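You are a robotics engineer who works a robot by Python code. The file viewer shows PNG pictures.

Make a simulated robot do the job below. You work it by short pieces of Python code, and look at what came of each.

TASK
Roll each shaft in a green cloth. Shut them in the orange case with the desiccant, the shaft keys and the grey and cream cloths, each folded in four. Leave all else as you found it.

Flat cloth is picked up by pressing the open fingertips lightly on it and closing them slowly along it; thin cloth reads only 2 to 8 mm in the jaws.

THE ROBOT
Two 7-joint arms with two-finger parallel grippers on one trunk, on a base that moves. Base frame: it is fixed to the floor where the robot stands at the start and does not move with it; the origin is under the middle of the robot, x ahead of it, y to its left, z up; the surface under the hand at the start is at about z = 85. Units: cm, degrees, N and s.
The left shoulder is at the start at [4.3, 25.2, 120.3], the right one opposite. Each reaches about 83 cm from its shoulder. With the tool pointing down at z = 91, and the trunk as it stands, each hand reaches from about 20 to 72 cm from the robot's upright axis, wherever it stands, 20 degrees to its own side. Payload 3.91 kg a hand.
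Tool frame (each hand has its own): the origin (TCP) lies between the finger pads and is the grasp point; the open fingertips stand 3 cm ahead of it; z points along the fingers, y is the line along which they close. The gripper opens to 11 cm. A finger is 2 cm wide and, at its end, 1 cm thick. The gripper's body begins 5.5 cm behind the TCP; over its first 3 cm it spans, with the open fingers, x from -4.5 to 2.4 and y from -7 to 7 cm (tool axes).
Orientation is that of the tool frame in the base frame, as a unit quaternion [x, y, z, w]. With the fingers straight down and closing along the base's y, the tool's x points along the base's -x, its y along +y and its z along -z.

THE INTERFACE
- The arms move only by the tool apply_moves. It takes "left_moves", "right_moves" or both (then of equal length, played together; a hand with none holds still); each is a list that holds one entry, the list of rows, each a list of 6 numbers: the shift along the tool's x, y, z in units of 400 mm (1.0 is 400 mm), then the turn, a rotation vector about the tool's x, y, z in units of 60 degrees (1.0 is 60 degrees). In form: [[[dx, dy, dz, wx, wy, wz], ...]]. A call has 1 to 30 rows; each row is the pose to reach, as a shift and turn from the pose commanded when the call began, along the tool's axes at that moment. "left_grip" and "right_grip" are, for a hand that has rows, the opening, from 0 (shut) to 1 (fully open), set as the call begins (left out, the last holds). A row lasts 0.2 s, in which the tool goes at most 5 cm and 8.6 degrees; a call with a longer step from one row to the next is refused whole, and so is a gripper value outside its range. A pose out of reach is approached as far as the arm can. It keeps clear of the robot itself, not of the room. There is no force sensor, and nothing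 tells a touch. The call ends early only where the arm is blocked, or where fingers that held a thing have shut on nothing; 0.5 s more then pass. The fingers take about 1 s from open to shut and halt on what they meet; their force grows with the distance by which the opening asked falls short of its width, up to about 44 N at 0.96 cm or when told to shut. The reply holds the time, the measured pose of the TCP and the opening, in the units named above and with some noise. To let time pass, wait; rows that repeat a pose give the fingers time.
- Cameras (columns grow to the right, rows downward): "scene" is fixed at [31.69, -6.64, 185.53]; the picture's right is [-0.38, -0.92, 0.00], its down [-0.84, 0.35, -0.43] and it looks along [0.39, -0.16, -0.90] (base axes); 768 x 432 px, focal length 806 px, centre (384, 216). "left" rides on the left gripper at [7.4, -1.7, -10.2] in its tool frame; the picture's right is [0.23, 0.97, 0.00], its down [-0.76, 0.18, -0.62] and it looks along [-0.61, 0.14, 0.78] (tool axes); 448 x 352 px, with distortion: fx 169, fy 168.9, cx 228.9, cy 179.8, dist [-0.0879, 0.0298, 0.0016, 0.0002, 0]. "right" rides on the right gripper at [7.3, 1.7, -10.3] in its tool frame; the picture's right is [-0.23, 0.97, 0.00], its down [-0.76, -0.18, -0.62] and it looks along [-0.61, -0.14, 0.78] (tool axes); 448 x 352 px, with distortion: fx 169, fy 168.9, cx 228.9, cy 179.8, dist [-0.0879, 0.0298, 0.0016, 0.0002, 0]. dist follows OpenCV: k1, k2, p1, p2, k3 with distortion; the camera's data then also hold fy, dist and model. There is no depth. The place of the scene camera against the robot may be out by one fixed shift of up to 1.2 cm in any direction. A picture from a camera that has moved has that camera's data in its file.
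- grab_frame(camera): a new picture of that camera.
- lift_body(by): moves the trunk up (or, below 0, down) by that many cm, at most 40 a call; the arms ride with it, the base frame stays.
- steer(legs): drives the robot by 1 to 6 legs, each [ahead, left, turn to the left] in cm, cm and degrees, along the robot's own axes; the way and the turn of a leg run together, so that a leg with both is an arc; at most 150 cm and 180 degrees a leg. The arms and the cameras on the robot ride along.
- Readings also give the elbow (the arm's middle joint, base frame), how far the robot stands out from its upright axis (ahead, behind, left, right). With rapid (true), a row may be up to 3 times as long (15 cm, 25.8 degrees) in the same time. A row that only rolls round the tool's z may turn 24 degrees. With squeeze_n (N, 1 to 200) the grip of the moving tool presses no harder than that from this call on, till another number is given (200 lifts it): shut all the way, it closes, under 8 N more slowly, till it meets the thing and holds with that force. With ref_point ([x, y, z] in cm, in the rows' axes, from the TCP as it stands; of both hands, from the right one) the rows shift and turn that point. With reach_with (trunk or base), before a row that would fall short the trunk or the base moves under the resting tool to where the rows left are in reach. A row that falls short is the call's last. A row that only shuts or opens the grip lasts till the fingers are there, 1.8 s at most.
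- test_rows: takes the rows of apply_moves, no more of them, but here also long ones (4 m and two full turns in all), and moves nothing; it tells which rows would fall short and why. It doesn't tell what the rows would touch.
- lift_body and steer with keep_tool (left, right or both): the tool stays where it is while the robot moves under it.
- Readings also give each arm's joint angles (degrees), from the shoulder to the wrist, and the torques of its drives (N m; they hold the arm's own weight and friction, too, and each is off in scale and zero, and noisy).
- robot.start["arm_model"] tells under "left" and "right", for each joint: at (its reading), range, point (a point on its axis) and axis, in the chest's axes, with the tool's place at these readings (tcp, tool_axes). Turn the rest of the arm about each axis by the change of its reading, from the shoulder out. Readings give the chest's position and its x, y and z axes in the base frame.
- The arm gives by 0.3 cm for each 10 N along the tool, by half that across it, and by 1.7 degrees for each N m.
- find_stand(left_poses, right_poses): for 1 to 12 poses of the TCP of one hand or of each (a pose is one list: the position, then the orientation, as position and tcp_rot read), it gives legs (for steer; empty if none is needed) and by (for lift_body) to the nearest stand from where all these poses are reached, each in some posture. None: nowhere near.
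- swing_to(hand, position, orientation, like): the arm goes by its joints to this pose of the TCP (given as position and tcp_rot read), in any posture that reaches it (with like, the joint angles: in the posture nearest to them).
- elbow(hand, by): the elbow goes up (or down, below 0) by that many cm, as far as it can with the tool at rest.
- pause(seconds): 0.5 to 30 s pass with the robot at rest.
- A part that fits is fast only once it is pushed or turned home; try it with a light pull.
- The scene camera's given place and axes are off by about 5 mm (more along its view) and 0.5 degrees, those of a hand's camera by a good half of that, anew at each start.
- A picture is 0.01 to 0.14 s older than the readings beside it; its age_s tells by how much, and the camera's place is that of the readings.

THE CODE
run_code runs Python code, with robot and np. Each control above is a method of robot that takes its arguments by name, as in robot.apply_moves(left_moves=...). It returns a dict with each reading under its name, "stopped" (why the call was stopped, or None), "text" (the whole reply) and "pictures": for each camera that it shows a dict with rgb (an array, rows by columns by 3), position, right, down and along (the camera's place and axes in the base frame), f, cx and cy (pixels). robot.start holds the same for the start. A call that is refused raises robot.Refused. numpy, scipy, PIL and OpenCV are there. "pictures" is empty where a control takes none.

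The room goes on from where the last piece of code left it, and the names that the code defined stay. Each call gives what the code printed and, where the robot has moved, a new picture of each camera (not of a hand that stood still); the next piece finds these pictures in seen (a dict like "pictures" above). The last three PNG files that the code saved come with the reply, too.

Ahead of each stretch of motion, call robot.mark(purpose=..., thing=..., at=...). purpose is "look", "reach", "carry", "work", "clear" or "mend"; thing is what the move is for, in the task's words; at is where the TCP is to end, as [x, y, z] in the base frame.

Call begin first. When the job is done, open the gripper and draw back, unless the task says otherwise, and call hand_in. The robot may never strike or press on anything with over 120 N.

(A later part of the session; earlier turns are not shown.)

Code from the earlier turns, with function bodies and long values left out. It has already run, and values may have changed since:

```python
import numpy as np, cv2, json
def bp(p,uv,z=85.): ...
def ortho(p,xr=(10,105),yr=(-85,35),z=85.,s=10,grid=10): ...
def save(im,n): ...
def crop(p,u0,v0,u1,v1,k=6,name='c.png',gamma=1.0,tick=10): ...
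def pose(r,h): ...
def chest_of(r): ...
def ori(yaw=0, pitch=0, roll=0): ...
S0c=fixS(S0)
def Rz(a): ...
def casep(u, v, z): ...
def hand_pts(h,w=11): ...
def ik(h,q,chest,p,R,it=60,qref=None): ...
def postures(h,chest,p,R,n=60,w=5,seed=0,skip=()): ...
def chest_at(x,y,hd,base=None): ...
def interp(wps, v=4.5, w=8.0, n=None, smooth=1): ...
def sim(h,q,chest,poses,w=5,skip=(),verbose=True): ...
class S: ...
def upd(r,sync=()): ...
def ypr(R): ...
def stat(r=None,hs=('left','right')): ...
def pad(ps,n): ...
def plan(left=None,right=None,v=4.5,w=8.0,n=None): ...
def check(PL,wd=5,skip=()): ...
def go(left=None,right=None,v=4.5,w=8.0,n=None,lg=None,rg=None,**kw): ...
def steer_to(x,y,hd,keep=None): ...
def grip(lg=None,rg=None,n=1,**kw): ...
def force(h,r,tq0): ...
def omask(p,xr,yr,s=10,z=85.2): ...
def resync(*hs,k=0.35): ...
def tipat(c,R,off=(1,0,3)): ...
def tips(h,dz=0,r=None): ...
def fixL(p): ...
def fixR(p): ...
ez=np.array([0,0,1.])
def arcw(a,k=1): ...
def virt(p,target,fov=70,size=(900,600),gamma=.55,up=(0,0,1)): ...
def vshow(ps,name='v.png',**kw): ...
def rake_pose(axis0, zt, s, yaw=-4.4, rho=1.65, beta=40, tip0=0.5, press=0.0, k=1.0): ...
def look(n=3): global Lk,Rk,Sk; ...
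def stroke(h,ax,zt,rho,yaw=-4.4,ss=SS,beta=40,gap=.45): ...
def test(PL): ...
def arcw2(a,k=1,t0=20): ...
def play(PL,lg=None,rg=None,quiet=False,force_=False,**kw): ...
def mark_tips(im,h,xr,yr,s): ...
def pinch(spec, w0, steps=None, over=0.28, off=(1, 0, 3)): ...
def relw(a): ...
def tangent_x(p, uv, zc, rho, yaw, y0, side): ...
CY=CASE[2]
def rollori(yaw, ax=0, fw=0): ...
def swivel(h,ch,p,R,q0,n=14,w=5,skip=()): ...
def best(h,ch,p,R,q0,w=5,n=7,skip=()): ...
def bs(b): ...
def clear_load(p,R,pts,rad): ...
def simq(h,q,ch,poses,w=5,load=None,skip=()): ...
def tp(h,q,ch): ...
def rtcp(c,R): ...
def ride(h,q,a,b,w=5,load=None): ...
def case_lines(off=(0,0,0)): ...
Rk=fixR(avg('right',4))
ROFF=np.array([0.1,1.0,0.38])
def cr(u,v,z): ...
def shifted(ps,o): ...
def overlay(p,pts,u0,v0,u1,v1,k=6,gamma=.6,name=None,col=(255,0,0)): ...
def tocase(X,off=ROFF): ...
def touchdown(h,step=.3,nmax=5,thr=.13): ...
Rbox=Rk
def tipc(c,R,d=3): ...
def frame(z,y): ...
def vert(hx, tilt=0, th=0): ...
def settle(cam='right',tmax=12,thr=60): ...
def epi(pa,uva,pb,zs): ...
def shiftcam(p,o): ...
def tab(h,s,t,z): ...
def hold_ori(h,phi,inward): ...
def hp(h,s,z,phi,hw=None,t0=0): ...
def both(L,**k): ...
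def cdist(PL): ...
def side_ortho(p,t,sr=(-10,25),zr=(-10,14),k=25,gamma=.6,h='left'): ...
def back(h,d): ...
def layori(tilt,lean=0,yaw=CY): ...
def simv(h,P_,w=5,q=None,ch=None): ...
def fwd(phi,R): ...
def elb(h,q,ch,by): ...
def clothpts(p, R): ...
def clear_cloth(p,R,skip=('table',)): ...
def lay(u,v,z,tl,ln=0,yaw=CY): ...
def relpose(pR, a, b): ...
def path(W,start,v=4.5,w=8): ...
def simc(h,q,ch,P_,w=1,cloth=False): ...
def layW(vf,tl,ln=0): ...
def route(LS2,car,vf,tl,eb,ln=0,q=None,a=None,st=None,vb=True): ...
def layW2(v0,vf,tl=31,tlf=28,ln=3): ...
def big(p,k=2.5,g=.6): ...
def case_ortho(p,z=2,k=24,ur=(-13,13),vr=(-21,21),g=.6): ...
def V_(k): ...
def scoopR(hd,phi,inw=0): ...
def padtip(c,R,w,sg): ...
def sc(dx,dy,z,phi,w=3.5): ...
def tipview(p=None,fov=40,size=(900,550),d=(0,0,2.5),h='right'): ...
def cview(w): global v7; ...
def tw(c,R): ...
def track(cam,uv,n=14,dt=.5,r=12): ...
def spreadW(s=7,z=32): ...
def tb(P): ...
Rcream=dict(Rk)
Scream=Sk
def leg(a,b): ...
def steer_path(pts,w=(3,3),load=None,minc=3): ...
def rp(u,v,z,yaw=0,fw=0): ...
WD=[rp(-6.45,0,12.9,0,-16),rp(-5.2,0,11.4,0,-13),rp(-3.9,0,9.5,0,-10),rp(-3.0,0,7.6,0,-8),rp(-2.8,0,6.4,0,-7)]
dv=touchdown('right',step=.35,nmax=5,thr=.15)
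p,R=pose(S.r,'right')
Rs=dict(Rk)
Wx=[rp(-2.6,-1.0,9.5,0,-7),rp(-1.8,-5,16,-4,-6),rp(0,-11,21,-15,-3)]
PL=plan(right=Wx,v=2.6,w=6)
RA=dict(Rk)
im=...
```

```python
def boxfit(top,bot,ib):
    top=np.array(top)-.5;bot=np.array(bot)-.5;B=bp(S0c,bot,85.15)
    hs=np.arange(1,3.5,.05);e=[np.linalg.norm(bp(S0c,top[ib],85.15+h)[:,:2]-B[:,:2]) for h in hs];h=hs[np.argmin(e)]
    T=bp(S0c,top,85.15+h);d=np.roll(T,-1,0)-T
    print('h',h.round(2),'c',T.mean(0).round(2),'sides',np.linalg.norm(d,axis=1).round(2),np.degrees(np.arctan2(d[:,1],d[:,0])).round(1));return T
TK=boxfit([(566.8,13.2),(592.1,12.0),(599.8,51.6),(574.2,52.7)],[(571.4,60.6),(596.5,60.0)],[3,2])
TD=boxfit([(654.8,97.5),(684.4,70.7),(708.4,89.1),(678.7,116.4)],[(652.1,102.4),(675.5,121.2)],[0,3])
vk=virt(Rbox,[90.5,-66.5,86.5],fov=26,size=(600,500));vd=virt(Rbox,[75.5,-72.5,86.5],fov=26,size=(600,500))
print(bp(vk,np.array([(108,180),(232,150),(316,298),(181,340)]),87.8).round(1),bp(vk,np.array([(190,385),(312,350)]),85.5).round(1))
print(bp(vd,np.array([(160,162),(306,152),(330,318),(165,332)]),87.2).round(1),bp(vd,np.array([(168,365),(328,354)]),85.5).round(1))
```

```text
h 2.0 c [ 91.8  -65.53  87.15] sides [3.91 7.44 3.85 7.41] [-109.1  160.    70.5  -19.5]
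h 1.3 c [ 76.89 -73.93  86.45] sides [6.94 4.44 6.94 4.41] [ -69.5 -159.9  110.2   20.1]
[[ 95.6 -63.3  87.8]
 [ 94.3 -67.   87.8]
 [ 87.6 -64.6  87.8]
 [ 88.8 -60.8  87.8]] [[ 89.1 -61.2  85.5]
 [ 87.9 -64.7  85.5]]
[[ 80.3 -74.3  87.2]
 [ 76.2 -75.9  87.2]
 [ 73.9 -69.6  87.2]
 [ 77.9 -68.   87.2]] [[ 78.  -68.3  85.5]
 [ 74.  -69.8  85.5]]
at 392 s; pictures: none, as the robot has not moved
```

```python
DS=np.array([77.0,-72.3,85.5]);KY=np.array([91.7,-64.2,85.5]);ch=chest_of(S.r);q0=S.r['right_joint angles']
def pick(c,hd,t,zt): R=ori(hd,t);return (tipc(c+ez*zt,R),R)
def place(u,v,z,t=5,fw=0): R=rollori(CY,t,fw);return (tipc(cr(u,v,z),R),R)
for nm,c,hd in(('des',DS,-69.7),('keys',KY,-19.7)):
  for t in(10,18,26):
    p,R=pick(c,hd,t,.6)
    o=swivel('right',ch,p,R,np.array([85,50,-70,80,60,-80,100.]),15,6)
    print(nm,t,[(a_[1].round().astype(int).tolist()[1:],round(a_[2]),a_[3][0],a_[3][2]) for a_ in o][::2])
p,R=place(-1.8,-14.2,1.4);o=swivel('right',ch,p,R,q0,9,5);print([(a_[1].round().astype(int).tolist()[1:],round(a_[2]),a_[3]) for a_ in o])
```

```text
des 10 [([-80, 122], 16, -4.9, 'wall'), ([-81, 119], 33, -5.9, 'wall'), ([-82, 117], 40, -6.4, 'wall'), ([-82, 114], 35, -6.6, 'wall'), ([-81, 112], 29, -6.4, 'wall'), ([-81, 108], 23, -5.6, 'wall'), ([-79, 105], 16, -4.0, 'wall'), ([-76, 102], 10, -1.6, 'wall')]
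des 18 [([-79, 123], 12, -4.0, 'wall'), ([-80, 120], 30, -5.3, 'wall'), ([-81, 117], 37, -6.0, 'wall'), ([-81, 114], 32, -6.2, 'wall'), ([-81, 111], 27, -6.0, 'wall'), ([-80, 108], 21, -5.3, 'wall'), ([-79, 105], 15, -3.8, 'wall'), ([-76, 101], 10, -1.5, 'wall')]
des 26 [([-78, 123], 9, -2.6, 'wall'), ([-80, 120], 27, -4.3, 'wall'), ([-80, 117], 34, -5.2, 'wall'), ([-81, 114], 29, -5.5, 'wall'), ([-80, 111], 24, -5.4, 'wall'), ([-80, 108], 19, -4.8, 'wall'), ([-78, 104], 14, -3.4, 'wall'), ([-76, 101], 9, -1.2, 'wall')]
keys 10 [([-67, 117], 30, 5.3, 'post'), ([-68, 116], 39, 5.3, 'post'), ([-68, 115], 39, 5.3, 'post'), ([-68, 113], 39, 5.3, 'post'), ([-68, 112], 38, 5.3, 'post'), ([-67, 110], 35, 5.3, 'post'), ([-66, 109], 32, 5.3, 'post'), ([-65, 108], 30, 5.3, 'post')]
keys 18 [([-70, 119], 26, 5.6, 'wall'), ([-71, 117], 38, 4.8, 'wall'), ([-71, 115], 52, 4.3, 'wall'), ([-71, 113], 48, 4.2, 'wall'), ([-71, 111], 43, 4.5, 'wall'), ([-70, 109], 39, 5.2, 'wall'), ([-69, 107], 36, 6.1, 'wall'), ([-68, 106], 33, 6.2, 'post')]
keys 26 [([-71, 120], 20, 4.1, 'wall'), ([-73, 118], 34, 3.0, 'wall'), ([-73, 115], 49, 2.3, 'wall'), ([-73, 113], 53, 2.0, 'wall'), ([-73, 110], 48, 2.3, 'wall'), ([-72, 108], 44, 2.9, 'wall'), ([-71, 106], 40, 3.9, 'wall'), ([-70, 104], 38, 5.1, 'wall')]
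[([-64, 121], 32, (0.7, 'finger', 'rollB')), ([-66, 117], 43, (0.7, 'finger', 'rollB')), ([-66, 114], 39, (0.7, 'finger', 'rollB')), ([-66, 111], 33, (0.7, 'finger', 'rollB')), ([-66, 108], 26, (0.7, 'finger', 'rollB')), ([-65, 105], 20, (0.7, 'finger', 'rollB')), ([-63, 103], 15, (0.7, 'finger', 'rollB')), ([-62, 101], 11, (0.7, 'finger', 'rollB')), ([-60, 99], 8, (0.7, 'finger', 'rollB'))]
at 392 s; pictures: none, as the robot has not moved
```

```python
def keysplan(q,ch,st,vb=True):
    t=14;pk=pick(KY,-19.7,t,.7);R=pk[1]
    P1=path([(tipc(KY+[-7,12,19],ori(25,20)),ori(25,20)),(tipc(KY+[-1.5,.5,7.5],R),R),pk],st)
    q,*r1=simc('right',q,ch,P1,6)
    P2=path([(tipc(KY+[-2,1.5,8],R),R),(tipc(KY+[-8,13,16.5],ori(30,10)),ori(30,10)),place(-1,-14.4,15.5,6),place(-1,-14.3,1.5,6)],pk)
    q,*r2=simc('right',q,ch,P2,4);print(r1,r2,q.round());return q
q=keysplan(q0,ch,S.cmd['right'])
upP=place(0,-14.8,15.5,6);q=sim('right',q,ch,path([upP],place(-1,-14.3,1.5,6)),5)
for ST in[(8,-25,8),(10,-24,12),(7,-27,9),(6,-27,5),(9,-28,13)]:
    c2=chest_at(*ST);print('==',ST)
    pk=pick(DS,-69.7,14,.5);R=pk[1]
    # hand goes right of the lid before the ride
    out=(tipc(cr(9,-25,17),ori(10,14)),ori(10,14));qq,*r0=simc('right',q,ch,path([out],upP),6)
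    ride('right',qq,S.r['robot x, y, heading'],ST,6);ride('left',S.r['left_joint angles'],S.r['robot x, y, heading'],ST,3)
    qq,*r1=simc('right',qq,c2,path([(tipc(DS+[-.5,1.5,7],R),R),pk],tp('right',qq,c2)),6.5)
    qq,*r2=simc('right',qq,c2,path([(tipc(DS+[-.5,2,8],R),R),(tipc(DS+[0,17,16],ori(0,10)),ori(0,10)),place(-1,-14.4,15.5,6),place(-1,-14.3,3.4,6)],pk),5)
    print(r0,r1,r2,qq.round())
```

```text
[(1.4, 'upper', 'wall', 5), 23, np.float64(0.0)] [(0.4, 'finger', 'rollB', 15), 13, np.float64(0.0)] [ 81.  33. -67.  86.  67. -89.  -8.]
right q [  93.   34.  -61.   88.   76. -103.   -7.] elbow [ 59. -66. 114.] worst (0.8, 'finger', 'rollB', 0) err 0.0
== (8, -25, 8)
   ride right (1.7, 'upper', 'wall') [ 68.5 -49.8 105.3] [ 42. -69. 114.]
   ride left (3.9, 'fore', 'cab') [51.4 13.3 98.6] [ 13.  34. 118.]
[(1.8, 'upper', 'wall', 7), 13, np.float64(0.0)] [(4.4, 'upper', 'wall', 2), 16, np.float64(0.0)] [(0.7, 'finger', 'rollB', 21), 16, np.float64(0.0)] [ 90.  22. -65.  51.  69. -87. -36.]
== (10, -24, 12)
   ride right (1.7, 'upper', 'wall') [ 72.1 -44.6 105.3] [ 47. -66. 114.]
   ride left (3.1, 'fore', 'cab') [50.7 17.2 98.6] [ 11.  35. 118.]
[(1.8, 'upper', 'wall', 7), 13, np.float64(0.0)] [(4.1, 'cam', 'lid', 0), 16, np.float64(0.0)] [(0.7, 'finger', 'rollB', 21), 14, np.float64(0.0)] [ 86.  34. -63.  67.  70. -89. -28.]
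== (7, -27, 9)
   ride right (1.7, 'upper', 'wall') [ 67.9 -50.8 105.3] [ 42. -71. 114.]
   ride left (5.8, 'fore', 'cab') [49.8 12.  98.6] [ 11.  32. 118.]
[(1.8, 'upper', 'wall', 7), 13, np.float64(0.0)] [(3.2, 'upper', 'wall', 1), 16, np.float64(0.0)] [(0.7, 'finger', 'rollB', 21), 17, np.float64(0.0)] [ 91.  19. -65.  46.  68. -86. -37.]
== (6, -27, 5)
   ride right (1.3, 'upper', 'wall') [ 65.1 -55.  105.3] [ 37. -73. 114.]
   ride left (5.5, 'fore', 'cab') [51.4  8.9 98.6] [ 14.  31. 118.]
[(1.8, 'upper', 'wall', 7), 13, np.float64(0.0)] [(1.5, 'upper', 'wall', 0), 10, np.float64(2.0)] [(-1.1, 'fore', 'lid', 21), 10, np.float64(0.6)] [ 96.   4. -64.  22.  66. -83. -49.]
== (9, -28, 13)
   ride right (1.7, 'upper', 'wall') [ 71.4 -47.5 105.3] [ 47. -69. 114.]
   ride left (5.8, 'fore', 'cab') [48.9 13.9 98.6] [  9.  31. 118.]
[(1.8, 'upper', 'wall', 7), 13, np.float64(0.0)] [(2.3, 'upper', 'wall', 5), 16, np.float64(0.0)] [(0.7, 'finger', 'rollB', 21), 15, np.float64(0.0)] [ 87.  29. -64.  63.  69. -88. -27.]
at 392 s; pictures: none, as the robot has not moved
```

```python
pk=pick(KY,-19.7,13,.7);Rk_=pk[1]
WK1=[(tipc([85.5,-46,103],ori(35,16)),ori(35,16)),(tipc(KY+[-1,1,7.5],Rk_),Rk_)]
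WK2=[(tipc(KY+[-1,2,8],Rk_),Rk_),(tipc([86.5,-51,100.5],ori(20,8)),ori(20,8)),(tipc([79,-42,101],ori(55,6)),ori(55,6)),place(-1,-14.3,14,6)]
q,*r1=simc('right',q0,ch,path(WK1+[pk],S.cmd['right']),6);q,*r2=simc('right',q,ch,path(WK2,pk),4);print(r1,r2,q.round())
q=simv('right',path([place(-1,-14.3,1.5,6)],WK2[-1]),4,q)
q=ik('right',q,ch,*upP)[0]
for ST in[(10,-25,11),(9,-25,10)]:
  for out in[(tipc([84.5,-49,102],ori(20,10)),ori(20,10)),(tipc([86,-52,101],ori(0,10)),ori(0,10))]:
    c2=chest_at(*ST);pk=pick(DS,-69.7,14,.5);R=pk[1]
    qq,*r0=simc('right',q,ch,path([out],upP),6)
    ride('right',qq,S.r['robot x, y, heading'],ST,6);ride('left',S.r['left_joint angles'],S.r['robot x, y, heading'],ST,3)
    qq,*r1=simc('right',qq,c2,path([(tipc(DS+[-.5,1.5,7],R),R),pk],tp('right',qq,c2)),6.5)
    qq,*r2=simc('right',qq,c2,path([(tipc(DS+[0,2,8],R),R),(tipc(DS+[1.5,17,15.5],ori(0,8)),ori(0,8)),place(-1,-14.4,15.5,6)],pk),5)
    qq,*r3=simc('right',qq,c2,path([place(-1,-14.3,3.6,6)],place(-1,-14.4,15.5,6)),5)
    print(ST,r0,r1,r2,r3,qq.round())
```

```text
[(2.9, 'finger', 'cfar', 5), 22, np.float64(0.0)] [(3.7, 'finger', 'cright', 5), 13, np.float64(0.0)] [  92.   34.  -62.   90.   75. -101.   -5.]
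0 [ 75. -39.  98.] [88, 34, -64, 90, 73, -97, -6] 0.0 (4.3, 'finger', 'cright') 50
1 [ 75. -39.  94.] [85, 34, -66, 88, 70, -93, -7] 0.0 (1.8, 'finger', 'rollB') 50
2 [ 75. -39.  90.] [81, 33, -67, 86, 67, -89, -8] 0.0 (0.4, 'finger', 'rollB') 51
   ride right (5.6, 'cam', 'lid') [ 75.5 -43.9 104.9] [ 49. -63. 115.]
   ride left (3.8, 'fore', 'cab') [51.4 15.5 98.6] [ 12.  34. 118.]
(10, -25, 11) [(5.2, 'finger', 'cright', 1), 13, np.float64(0.0)] [(3.6, 'finger', 'cright', 2), 16, np.float64(0.0)] [(4.5, 'fore', 'lid', 19), 14, np.float64(0.0)] [(0.7, 'finger', 'rollB', 2), 18, np.float64(0.0)] [ 87.  31. -64.  65.  70. -89. -28.]
   ride right (4.6, 'finger', 'cright') [ 76.9 -46.8 103.9] [ 49. -63. 114.]
   ride left (3.8, 'fore', 'cab') [51.4 15.5 98.6] [ 12.  34. 118.]
(10, -25, 11) [(4.7, 'finger', 'cright', 7), 13, np.float64(0.0)] [(3.6, 'finger', 'cright', 0), 16, np.float64(0.0)] [(4.5, 'fore', 'lid', 19), 15, np.float64(0.0)] [(0.7, 'finger', 'rollB', 2), 18, np.float64(0.0)] [ 87.  31. -64.  65.  70. -88. -28.]
   ride right (5.6, 'cam', 'lid') [ 74.2 -45.  104.9] [ 47. -63. 115.]
   ride left (4.1, 'fore', 'cab') [51.1 14.8 98.6] [ 12.  34. 118.]
(9, -25, 10) [(5.2, 'finger', 'cright', 1), 13, np.float64(0.0)] [(4.1, 'finger', 'cright', 1), 16, np.float64(0.0)] [(4.0, 'fore', 'lid', 19), 15, np.float64(0.0)] [(0.7, 'finger', 'rollB', 2), 19, np.float64(0.0)] [ 88.  28. -65.  60.  70. -88. -31.]
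   ride right (4.6, 'finger', 'cright') [ 75.5 -47.9 103.9] [ 47. -64. 114.]
   ride left (4.1, 'fore', 'cab') [51.1 14.8 98.6] [ 12.  34. 118.]
(9, -25, 10) [(4.7, 'finger', 'cright', 7), 13, np.float64(0.0)] [(3.9, 'finger', 'cright', 0), 16, np.float64(0.0)] [(4.0, 'fore', 'lid', 19), 15, np.float64(0.0)] [(0.7, 'finger', 'rollB', 2), 19, np.float64(0.0)] [ 88.  28. -65.  60.  70. -88. -31.]
at 392 s; pictures: none, as the robot has not moved
```

```python
pk=pick(KY,-19.7,13,.7)
WK1=[(tipc([85.5,-46,103.5],ori(35,16)),ori(35,16)),(tipc([89.5,-58,99],ori(0,14)),ori(0,14)),(tipc(KY+[-1.2,.5,6.5],Rk_),Rk_)]
PL=plan(right=WK1,v=4);check(PL,6.5)
robot.mark(purpose='reach',thing='shaft keys',at=[float(x) for x in pk[0]])
play(PL,rg=6.5)
look(5)
save(np.hstack([ortho(Rk,(84,100),(-72,-56),87.55,s=36,grid=2),ortho(Rk,(84,100),(-72,-56),85.5,s=36,grid=2)]),'a.png')
```

```text
right q [ 87.  43. -58.  58.  59. -85.  42.] elbow [ 56. -71. 112.] worst (4.2, 'upper', 'wall', 8) err 0.0
t 395.0 stopped None base [17.79, -32.57, 13.0] out [67.0, 28.0, 64.0, 54.0]
  right [ 89.76 -63.53  94.98] dev [-0.1  -0.06  0.06] [ 0.  -0.1  0. ] w 6.46 elb [56.3, -71.3, 111.9] q [87, 44, -58, 59, 59, -85, 42] (4.2, 'upper', 'wall')
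at 395 s; pictures: scene, right, a.png
```

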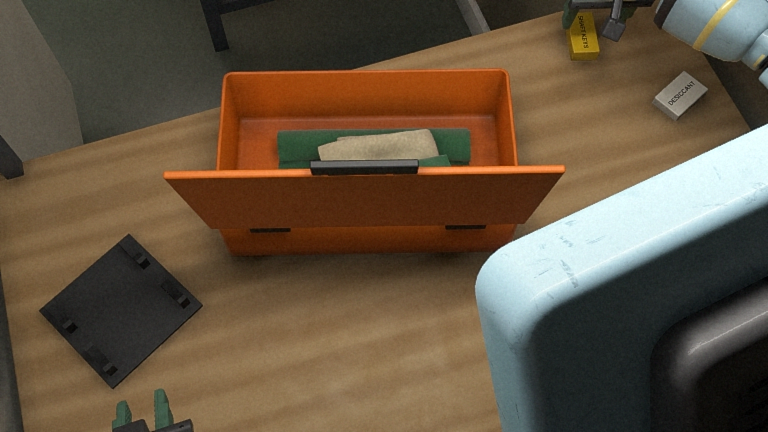

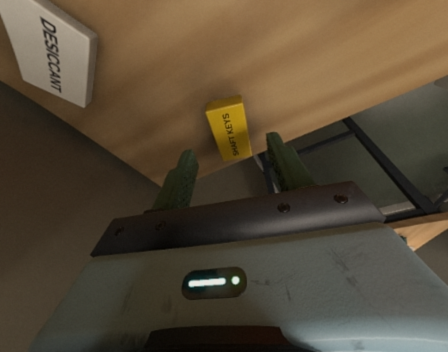

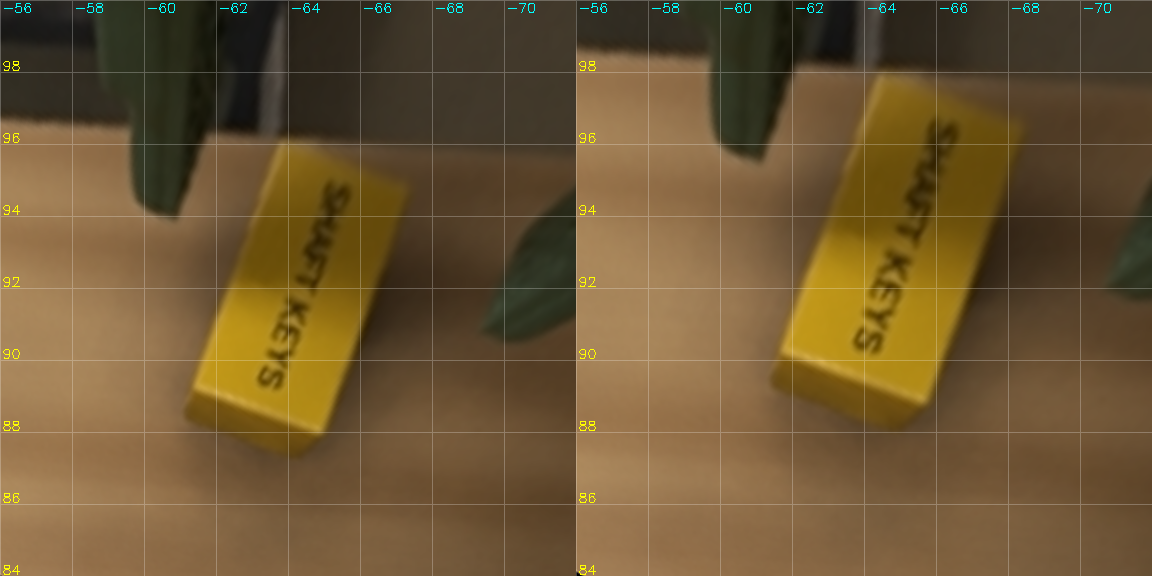

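```python
Rkeys=Rk
save(np.hstack([ortho(Rk,(69,85),(-80,-64),86.85,s=36,grid=2),ortho(Rk,(69,85),(-80,-64),85.5,s=36,grid=2)]),'a.png')
KY=np.array([92.05,-64.4,85.5]);pk=pick(KY+Rz(-19.4).apply([.1,0,0]),-19.4,13,.6)
PL=plan(right=[(pk[0]+[-.3,.1,2.2],pk[1]),pk],v=2.2);check(PL,6.5);play(PL,quiet=True)
grip(rg=0,squeeze_n=8)
look(3);save(tipview(fov=60),'b.png')
```

```text
right q [ 85.  38. -59.  45.  58. -77.  36.] elbow [ 57. -68. 110.] worst (5.2, 'body', 'post', 2) err 0.0
t 398.2 stopped None base [17.79, -32.57, 13.0] out [68.0, 28.0, 64.0, 53.0]
  right [ 91.42 -64.24  89.11] dev [-0.09 -0.03  0.09] [-0.1 -0.  -0.2] w 3.9 elb [57.09, -68.41, 110.1] q [85, 38, -58, 46, 58, -77, 36] (5.1, 'body', 'post')
at 398 s; pictures: scene, right, a.png, b.png
```

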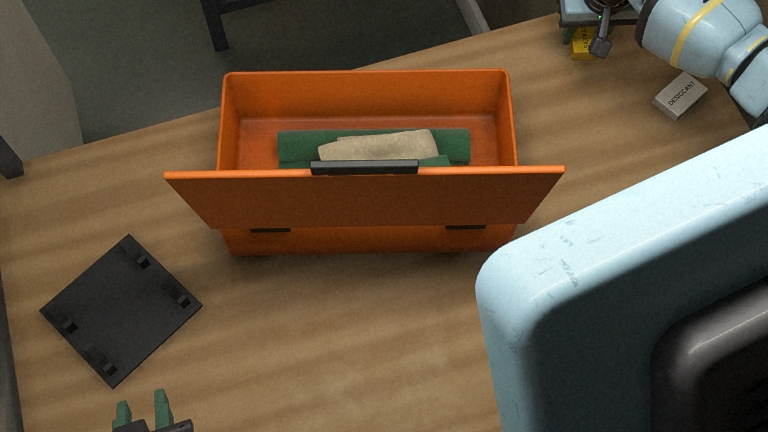

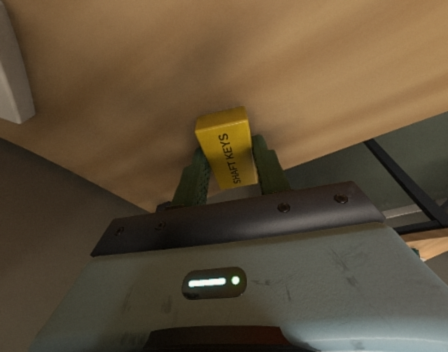

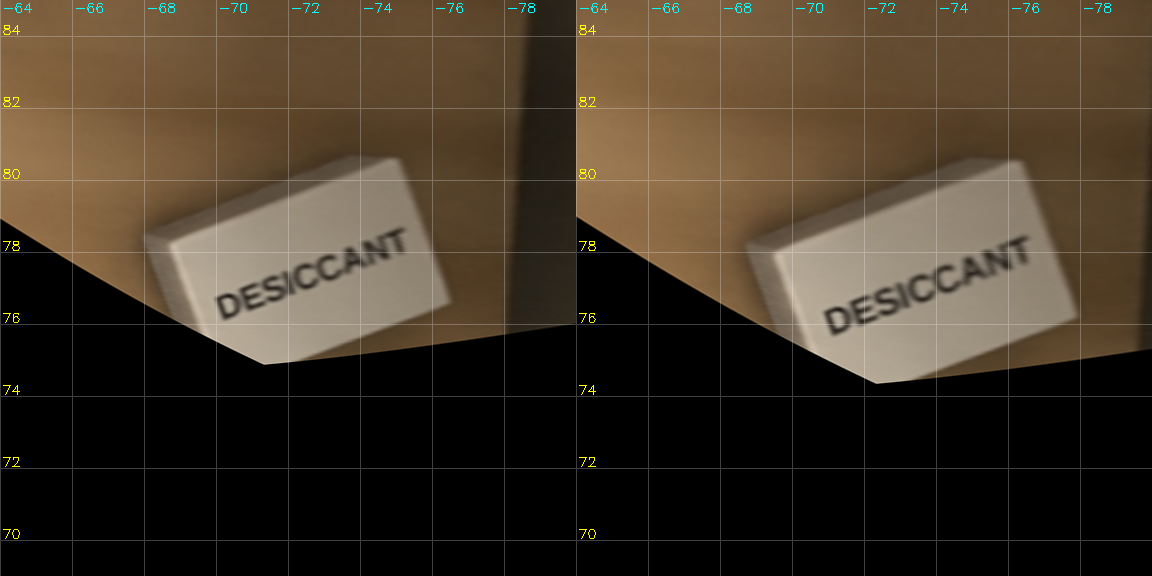

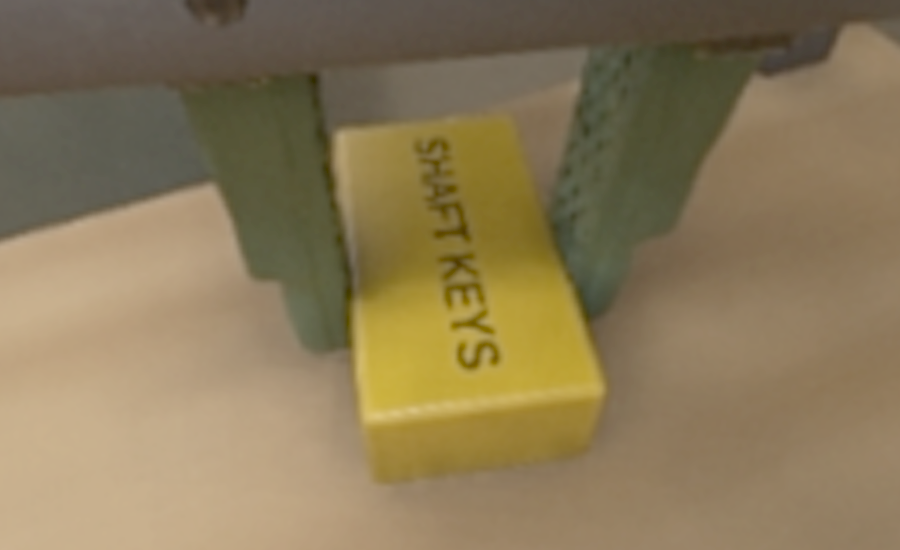

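```python
Rk_=pk[1]
WK2=[(tipc(KY+[-1,2,8],Rk_),Rk_),(tipc([86.5,-51.5,100.5],ori(20,9)),ori(20,9)),(tipc([79,-42,101],ori(55,7)),ori(55,7)),place(-1,-13.8,12.5,7)]
PL=plan(right=WK2,v=3.5);check(PL,4)
robot.mark(purpose='carry',thing='shaft keys',at=[float(x) for x in place(-1,-13.8,1.5,7)[0]])
play(PL)
look(5);Rs=dict(Rk);Rs['position']=np.array(Rk['position'])-ROFF;print(tocase(Rs['position'],0))
save(np.hstack([case_ortho(Rs,z,k=26,vr=(-22,-4)) for z in(.9,11,14)]),'a.png');save(big(Rk),'b.png')
```

```text
right q [ 90.  33. -62.  90.  74. -99.  -5.] elbow [ 59. -66. 112.] worst (3.9, 'finger', 'cfar', 6) err 0.0
t 401.6 stopped None base [17.79, -32.57, 13.0] out [60.0, 28.0, 64.0, 50.0]
  right [ 75.53 -38.21 101.04] dev [-0.12 -0.01  0.08] [-0.  -0.1 -0. ] w 3.9 elb [58.7, -65.71, 112.48] q [91, 34, -64, 90, 75, -98, -5] (5.1, 'finger', 'cright')
[ -2.7  -22.67  25.06]
at 402 s; pictures: scene, right, a.png, b.png
```

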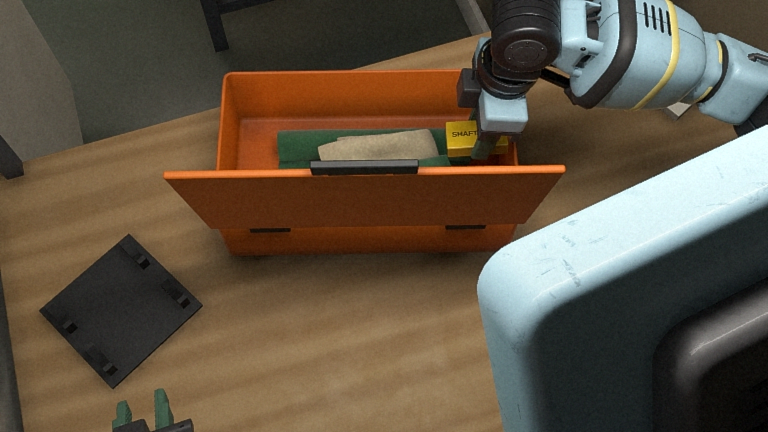

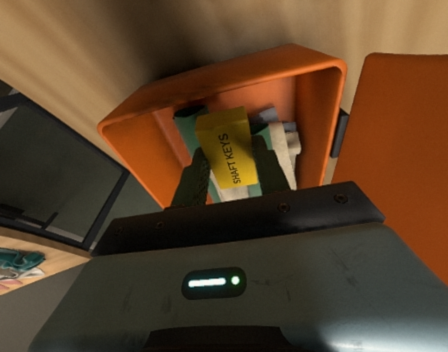

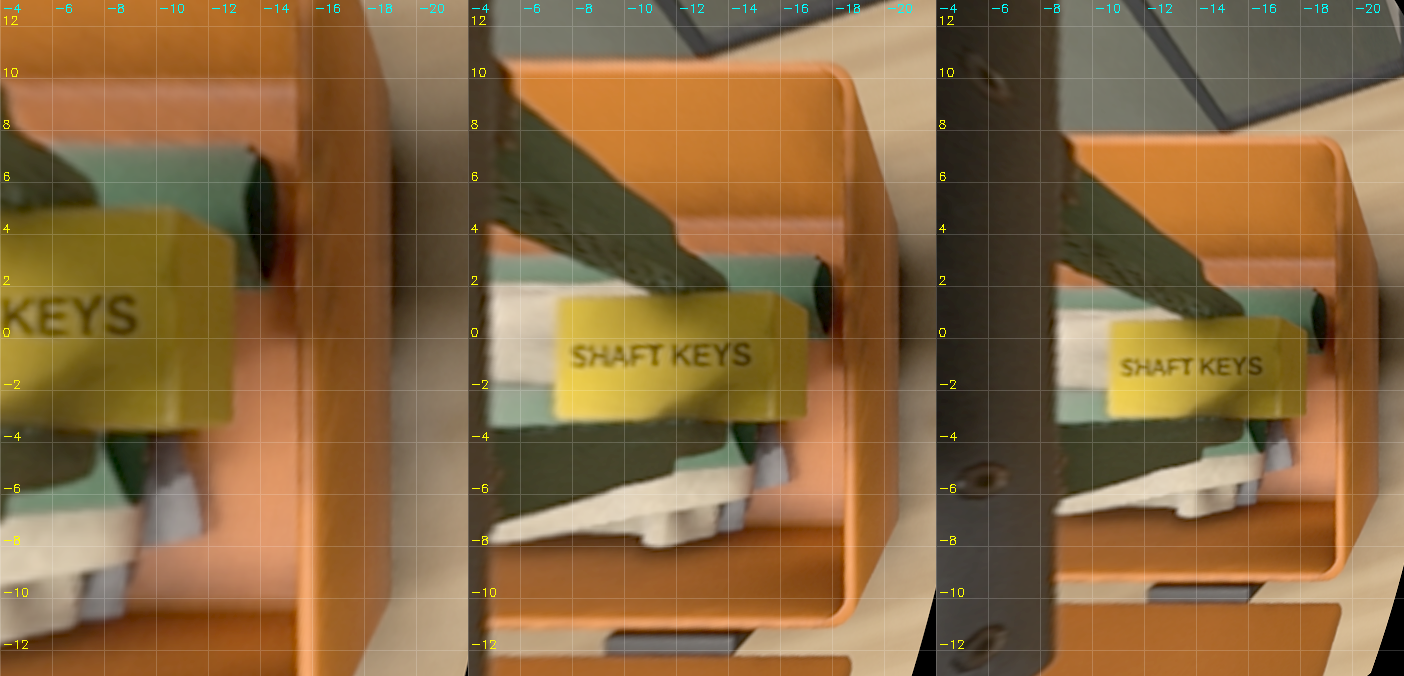

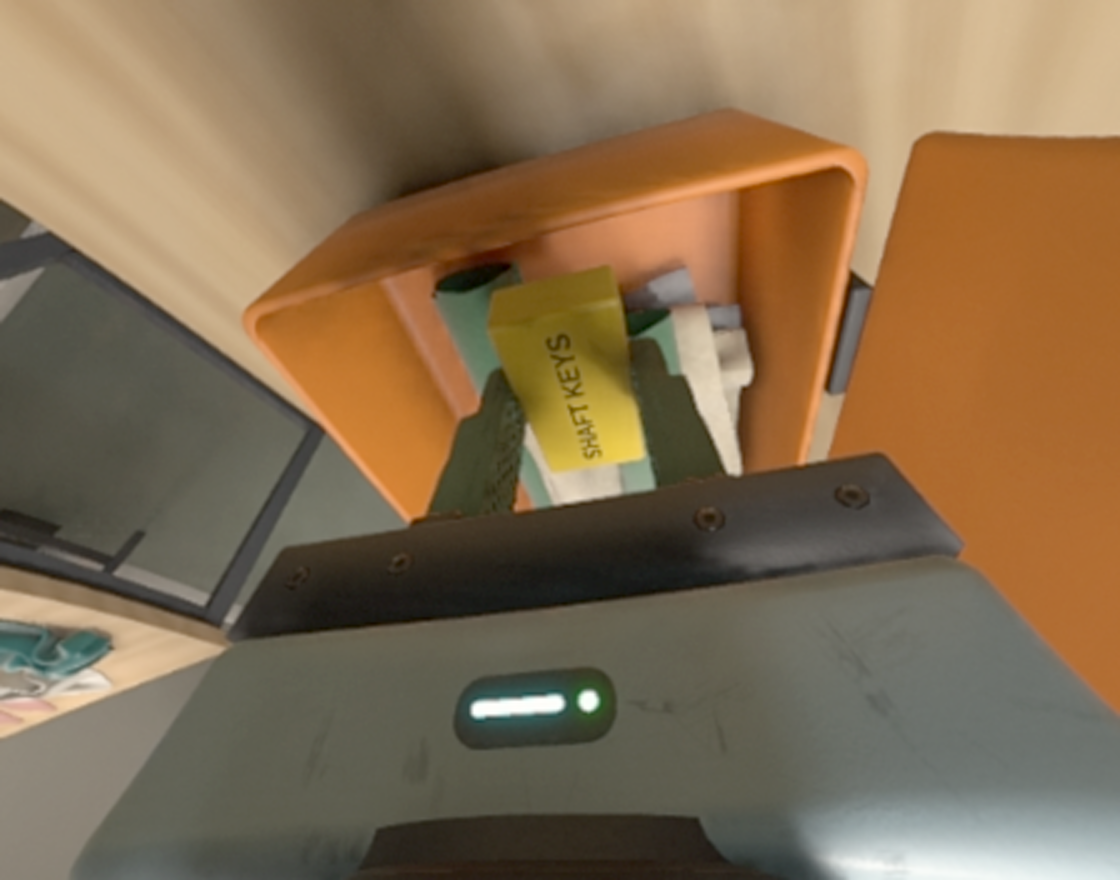

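```python
import inspect
stat()
```

```text
t 401.6 stopped None base [17.79, -32.57, 13.0] out [60.0, 28.0, 64.0, 50.0]
  left [57.88  9.28 98.65] dev [ 0.04 -0.03  0.01] [-0.1  0.  -0.1] w 2.98 elb [17.8, 26.31, 118.11] q [98, 79, -98, 129, 32, -39, 60] (5.7, 'fore', 'cab')
  right [ 75.53 -38.21 101.04] dev [-0.12 -0.01  0.08] [-0.  -0.1 -0. ] w 3.9 elb [58.7, -65.71, 112.48] q [91, 34, -64, 90, 75, -98, -5] (5.1, 'finger', 'cright')
at 402 s; pictures: none, as the robot has not moved
```

```python
tgt=place(-1,-13.9,1.7,7)
robot.mark(purpose='carry',thing='shaft keys',at=[float(x) for x in tgt[0]])
PL=plan(right=[place(-1,-13.9,2.0,7)],v=2.6)
play(PL)
look(2)
save(big(Rk),'r.png') if False else None
print(S.r['right_joint torques'] if 'right_joint torques' in S.r else [k for k in S.r])
```

```text
t 403.0 stopped None base [17.79, -32.57, 13.0] out [60.0, 28.0, 64.0, 49.0]
  right [ 75.51 -38.33  90.58] dev [-0.1  -0.04  0.12] [ 0.2 -0.1 -0. ] w 3.9 elb [57.11, -65.91, 107.79] q [82, 34, -67, 87, 68, -88, -8] (0.9, 'finger', 'rollB')
[18.51, 0.92, 6.58, 2.84, -0.08, 0.16, 0.06]
at 403 s; pictures: scene, right
```

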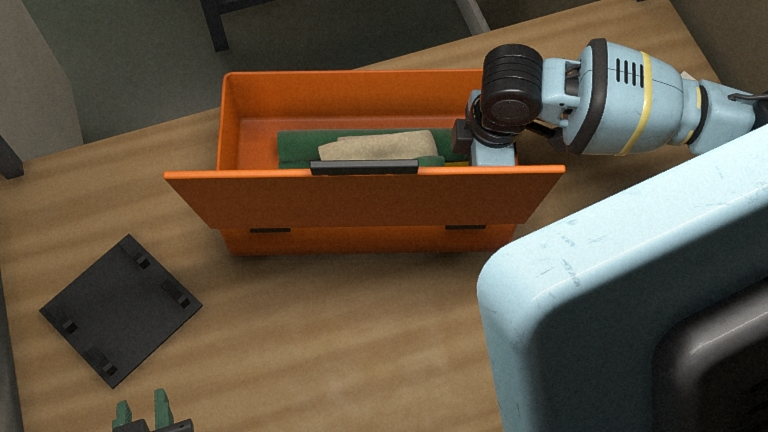

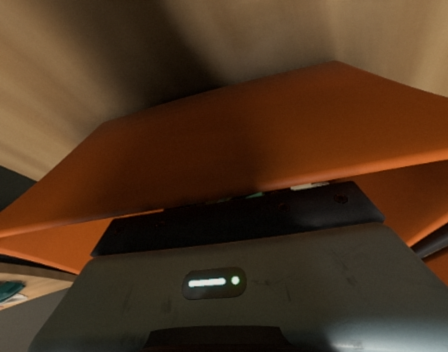

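```python
tq0=np.array(S.r['right_joint torques'])
print(force('right',S.r,tq0))
for k in range(4):
    p,R=S.cmd['right'];r=play({'right':[(p-ez*.35,R)]},quiet=True)
    dv=pose(r,'right')[0][2]-S.cmd['right'][0][2]
    tip=pose(r,'right')[0]+pose(r,'right')[1].apply([0,0,3])
    print(k,round(dv,2),np.round(tocase(tip),2),force('right',r,tq0),r['right_opening'] if 'right_opening' in r else '')
    if dv>.24: break
stat()
```

```text
[0. 0. 0.]
0 0.24 [ -1.06 -13.98   1.89] [ 0.49  0.65 -3.17] 
t 403.6 stopped None base [17.79, -32.57, 13.0] out [60.0, 28.0, 64.0, 49.0]
  left [57.84  9.29 98.64] dev [ 0.   -0.02  0.  ] [0. 0. 0.] w 2.98 elb [17.8, 26.31, 118.11] q [98, 79, -98, 129, 32, -39, 60] (5.8, 'fore', 'cab')
  right [ 75.52 -38.36  90.35] dev [-0.09 -0.07  0.24] [ 0.3 -0.1 -0. ] w 3.9 elb [56.98, -65.91, 107.7] q [81, 34, -67, 87, 68, -88, -8] (0.7, 'finger', 'rollB')
at 404 s; pictures: scene
```

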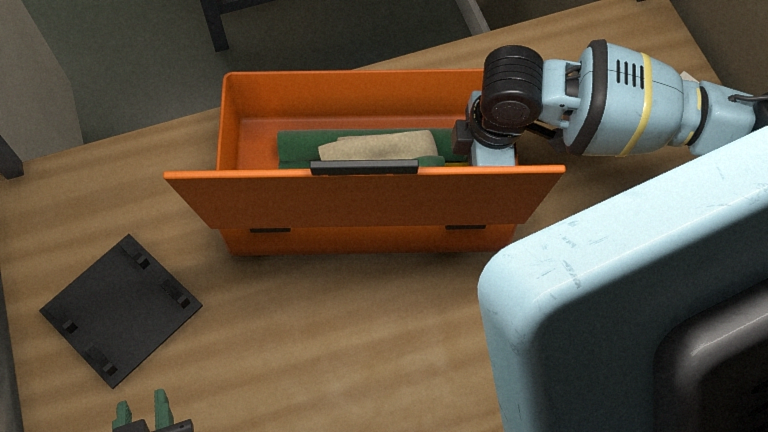

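```python
robot.mark(purpose='clear',thing='shaft keys',at=[float(x) for x in upP[0]])
grip(rg=5.0)
PL=plan(right=[place(-1,-14.0,6,7),upP],v=3.5)
play(PL)
look(3)
Rk2=dict(Rk);Rk2['position']=np.array(Rk['position'])-ROFF
im=case_ortho(Rk2,z=3,k=24)
from PIL import Image
Image.fromarray(im).save('o.png')
Image.fromarray(cv2.resize((np.clip(Rk['rgb']/255.,0,1)**.6*255).astype(np.uint8),None,fx=2.2,fy=2.2,interpolation=cv2.INTER_CUBIC)).save('r.png')
```

```text
t 404.2 stopped None base [17.8, -32.56, 13.0] out [60.0, 28.0, 64.0, 49.0]
  right [ 75.53 -38.3   90.21] dev [-0.08 -0.01  0.1 ] [-0.   0.2 -0. ] w 5.02 elb [57.09, -65.7, 107.6] q [81, 33, -67, 86, 68, -88, -8] (0.4, 'finger', 'rollB')
t 406.2 stopped None base [17.79, -32.57, 13.0] out [61.0, 28.0, 64.0, 50.0]
  right [ 76.13 -39.45 103.95] dev [-0.1  -0.   -0.01] [ 0.   0.3 -0.2] w 5.02 elb [58.99, -65.81, 113.88] q [94, 34, -62, 88, 77, -102, -6] (6.0, 'finger', 'cright')
at 406 s; pictures: scene, right, o.png, r.png
```

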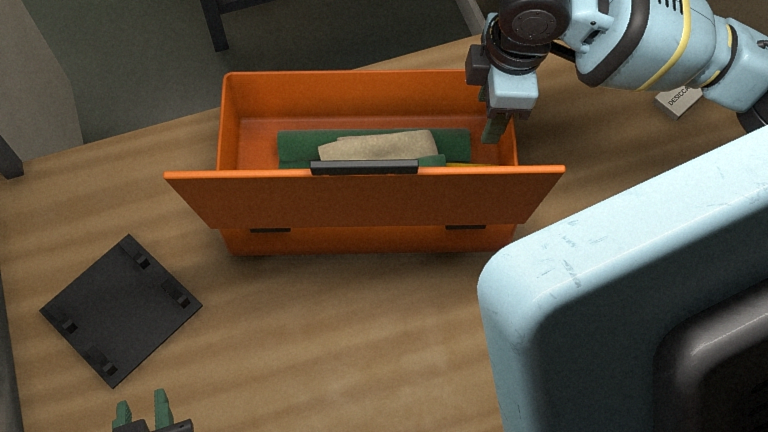

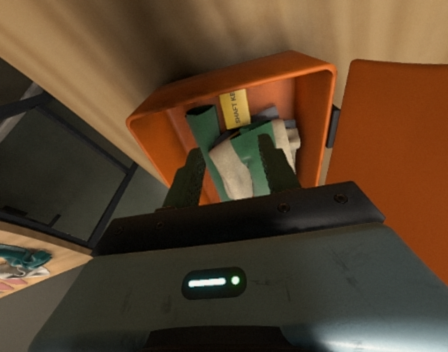

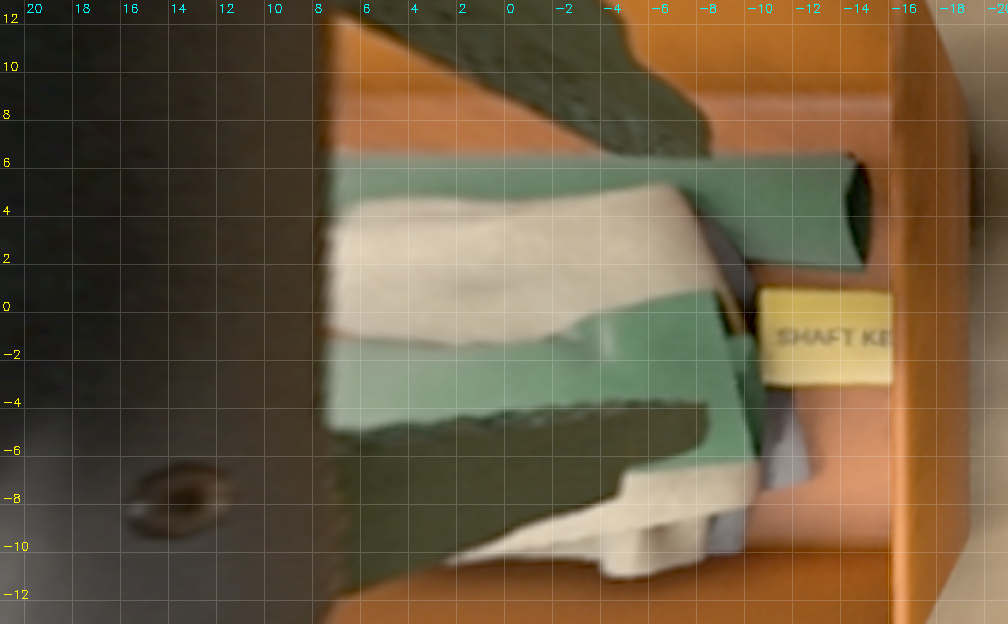

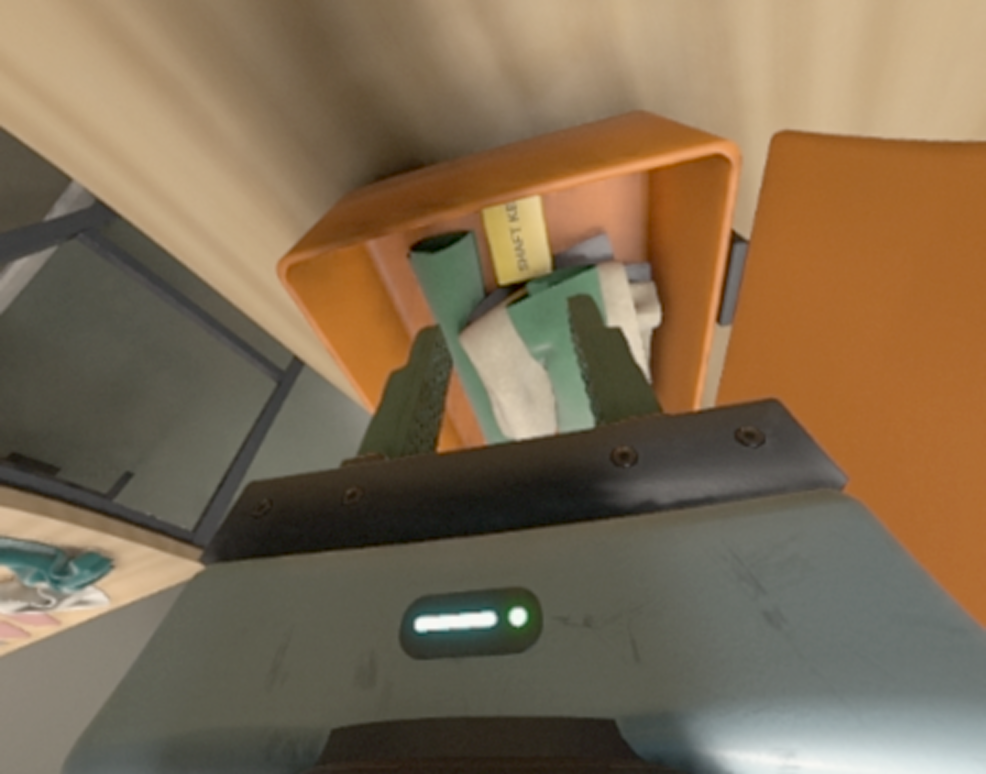

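```python
print(DS,KY)
pre=(tipc([84.5,-49,102],ori(20,10)),ori(20,10))
PL=plan(right=[pre]);print(len(PL['right']));print(check(PL,5))
```

```text
[ 77.  -72.3  85.5] [ 92.05 -64.4   85.5 ]
7
right q [ 94.  40. -58.  78.  69. -99.  24.] elbow [ 58. -69. 115.] worst (5.2, 'finger', 'cright', 1) err 0.0
None
at 406 s; pictures: none, as the robot has not moved
```

```python
DS=np.array([77.4,-72.6,85.5])
q1=sim('right',S.r['right_joint angles'],chest_of(S.r),PL['right'],6.8)
st0=tuple(S.r['robot x, y, heading']);st1=(9.5,-25,10.5)
ride('right',q1,st0,st1,6.8);ride('left',S.r['left_joint angles'],st0,st1,3)
ch1=chest_at(*st1);s1=tp('right',q1,ch1)
pk=pick(DS,-69.7,14,.5);hov=(pk[0]+np.array([-.5,1.5,7]),pk[1])
P1=path([hov,pk],s1)
q2=simv('right',P1,6.8,q1,ch1)
```

```text
right q [ 94.  40. -58.  78.  69. -99.  24.] elbow [ 58. -69. 115.] worst (5.1, 'finger', 'cright', 1) err 0.0
   ride right (5.6, 'cam', 'lid') [ 74.9 -44.4 104.8] [ 48. -63. 115.]
   ride left (3.9, 'fore', 'cab') [51.2 15.1 98.5] [ 12.  34. 118.]
0 [ 75. -47. 104.] [93, 42, -58, 78, 68, -99, 30] 0.0 (4.8, 'finger', 'cright') 53
1 [ 75. -49. 103.] [92, 44, -57, 78, 66, -98, 35] 0.0 (4.0, 'finger', 'cright') 53
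2 [ 75. -51. 102.] [90, 46, -57, 78, 65, -98, 41] 0.0 (3.9, 'finger', 'cright') 53
3 [ 75. -54. 102.] [89, 47, -57, 77, 64, -97, 46] 0.0 (4.8, 'finger', 'cright') 54
4 [ 76. -56. 101.] [88, 49, -56, 76, 62, -97, 51] 0.0 (6.5, 'finger', 'cright') 54
5 [ 76. -58. 100.] [87, 50, -56, 75, 61, -96, 56] 0.0 (6.5, 'upper', 'wall') 55
6 [ 76. -60.  99.] [87, 51, -56, 72, 60, -96, 61] 0.0 (6.0, 'upper', 'wall') 55
7 [ 76. -63.  99.] [86, 51, -55, 70, 59, -95, 65] 0.0 (5.8, 'upper', 'wall') 56
8 [ 76. -65.  98.] [86, 51, -55, 66, 57, -94, 70] 0.0 (5.7, 'upper', 'wall') 57
9 [ 76. -67.  97.] [86, 51, -55, 62, 56, -94, 74] 0.0 (5.7, 'upper', 'wall') 58
10 [ 77. -70.  96.] [86, 50, -55, 57, 55, -93, 77] 0.0 (6.0, 'upper', 'wall') 59
11 [ 77. -71.  93.] [84, 49, -55, 52, 54, -89, 77] 0.0 (6.7, 'upper', 'wall') 60
12 [ 77. -72.  89.] [82, 46, -55, 44, 54, -83, 75] 0.0 (7.1, 'body', 'wall') 62
at 406 s; pictures: none, as the robot has not moved
```

```python
robot.mark(purpose='reach',thing='desiccant',at=[float(x) for x in pk[0]])
play(PL,rg=6.8)
steer_path([st1],w=(3,6.8))
look(2)
print(S.cmd['right'][0])
Image.fromarray(cv2.resize((np.clip(Rk['rgb']/255.,0,1)**.7*255).astype(np.uint8),None,fx=2.2,fy=2.2,interpolation=cv2.INTER_CUBIC)).save('r.png')
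```

```text
t 408.1 stopped None base [17.79, -32.57, 13.0] out [64.0, 28.0, 64.0, 52.0]
  right [ 84.   -49.2  104.99] dev [-0.01 -0.02  0.04] [0.2 0.1 0.1] w 6.82 elb [58.0, -68.97, 114.81] q [94, 40, -58, 78, 69, -99, 24] (5.9, 'finger', 'cright')
   ride left (3.9, 'fore', 'cab') [51.2 15.1 98.6] [ 12.  34. 118.]
   ride right (5.7, 'cam', 'lid') [ 74.9 -44.5 104.9] [ 48. -63. 115.]
t 410.1 stopped None base [9.42, -25.11, 10.4] out [64.0, 28.0, 64.0, 53.0]
  left [51.28 14.9  98.63] dev [0. 0. 0.] [0. 0. 0.] w 2.98 elb [12.0, 33.7, 118.19] q [98, 79, -98, 129, 32, -39, 60] (3.9, 'fore', 'cab')
  right [ 74.73 -44.72 104.93] dev [0. 0. 0.] [0. 0. 0.] w 6.82 elb [47.89, -63.28, 114.81] q [94, 40, -58, 78, 69, -99, 24] (5.7, 'cam', 'lid')
[ 74.73 -44.72 104.93]
at 410 s; pictures: scene, right, left, r.png
```

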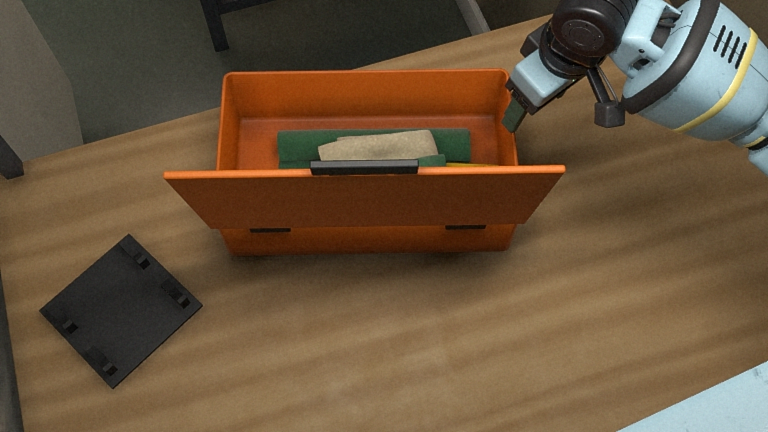

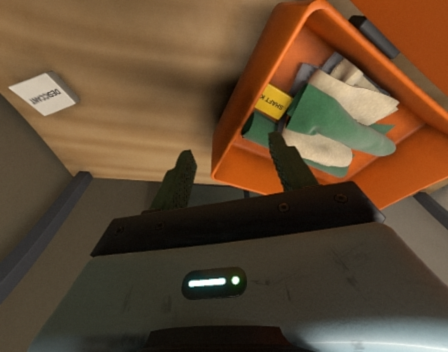

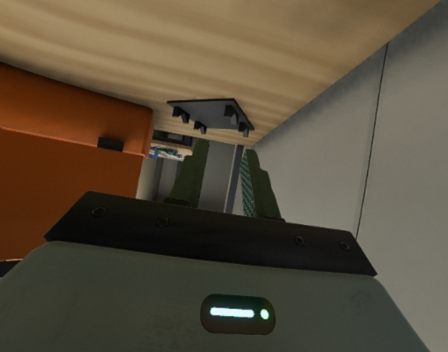

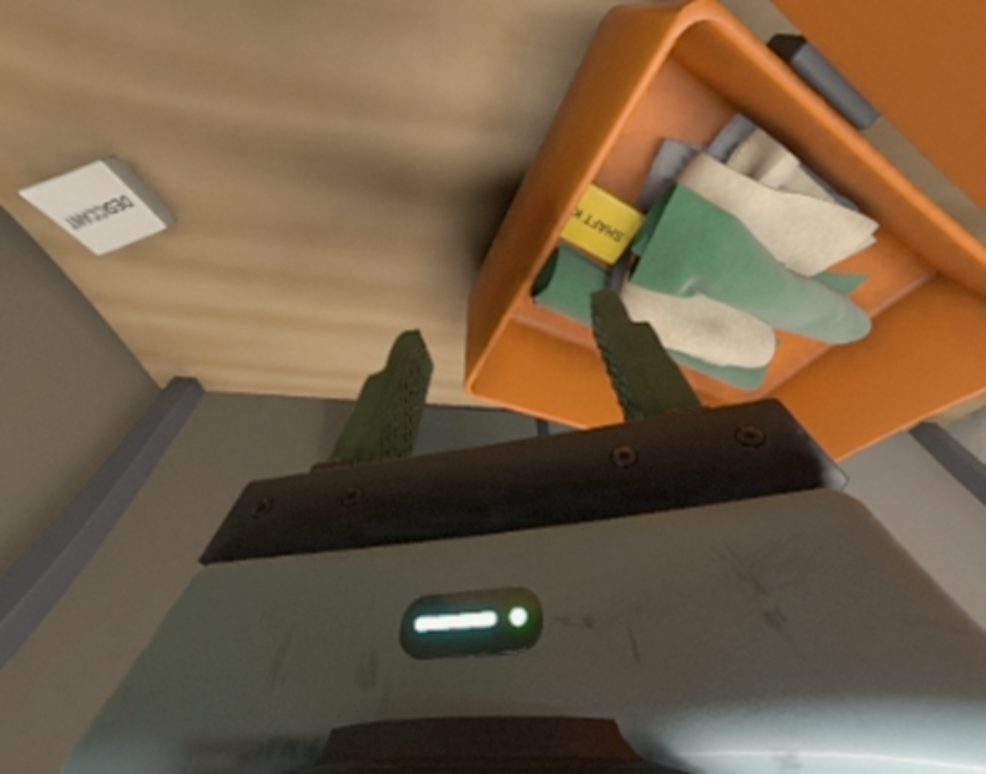

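```python
RkA=Rk
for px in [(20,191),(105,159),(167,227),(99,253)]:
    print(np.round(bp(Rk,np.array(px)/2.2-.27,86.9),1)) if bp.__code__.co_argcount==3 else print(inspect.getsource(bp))
PL=plan(right=[hov]);check(PL,6.8)
play(PL)
look(3)
Image.fromarray(cv2.resize((np.clip(Rk['rgb']/255.,0,1)**.7*255).astype(np.uint8),None,fx=2.2,fy=2.2,interpolation=cv2.INTER_CUBIC)).save('r.png')
```

```text
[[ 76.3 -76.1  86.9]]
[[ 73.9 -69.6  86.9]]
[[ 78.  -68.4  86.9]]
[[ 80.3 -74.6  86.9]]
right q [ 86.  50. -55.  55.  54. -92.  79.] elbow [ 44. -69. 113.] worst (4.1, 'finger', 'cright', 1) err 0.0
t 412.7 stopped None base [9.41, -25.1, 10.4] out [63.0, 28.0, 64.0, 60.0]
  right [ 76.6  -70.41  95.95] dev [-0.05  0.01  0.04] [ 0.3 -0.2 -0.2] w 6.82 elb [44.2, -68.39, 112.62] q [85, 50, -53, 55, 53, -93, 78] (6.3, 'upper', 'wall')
at 413 s; pictures: scene, right, r.png
```

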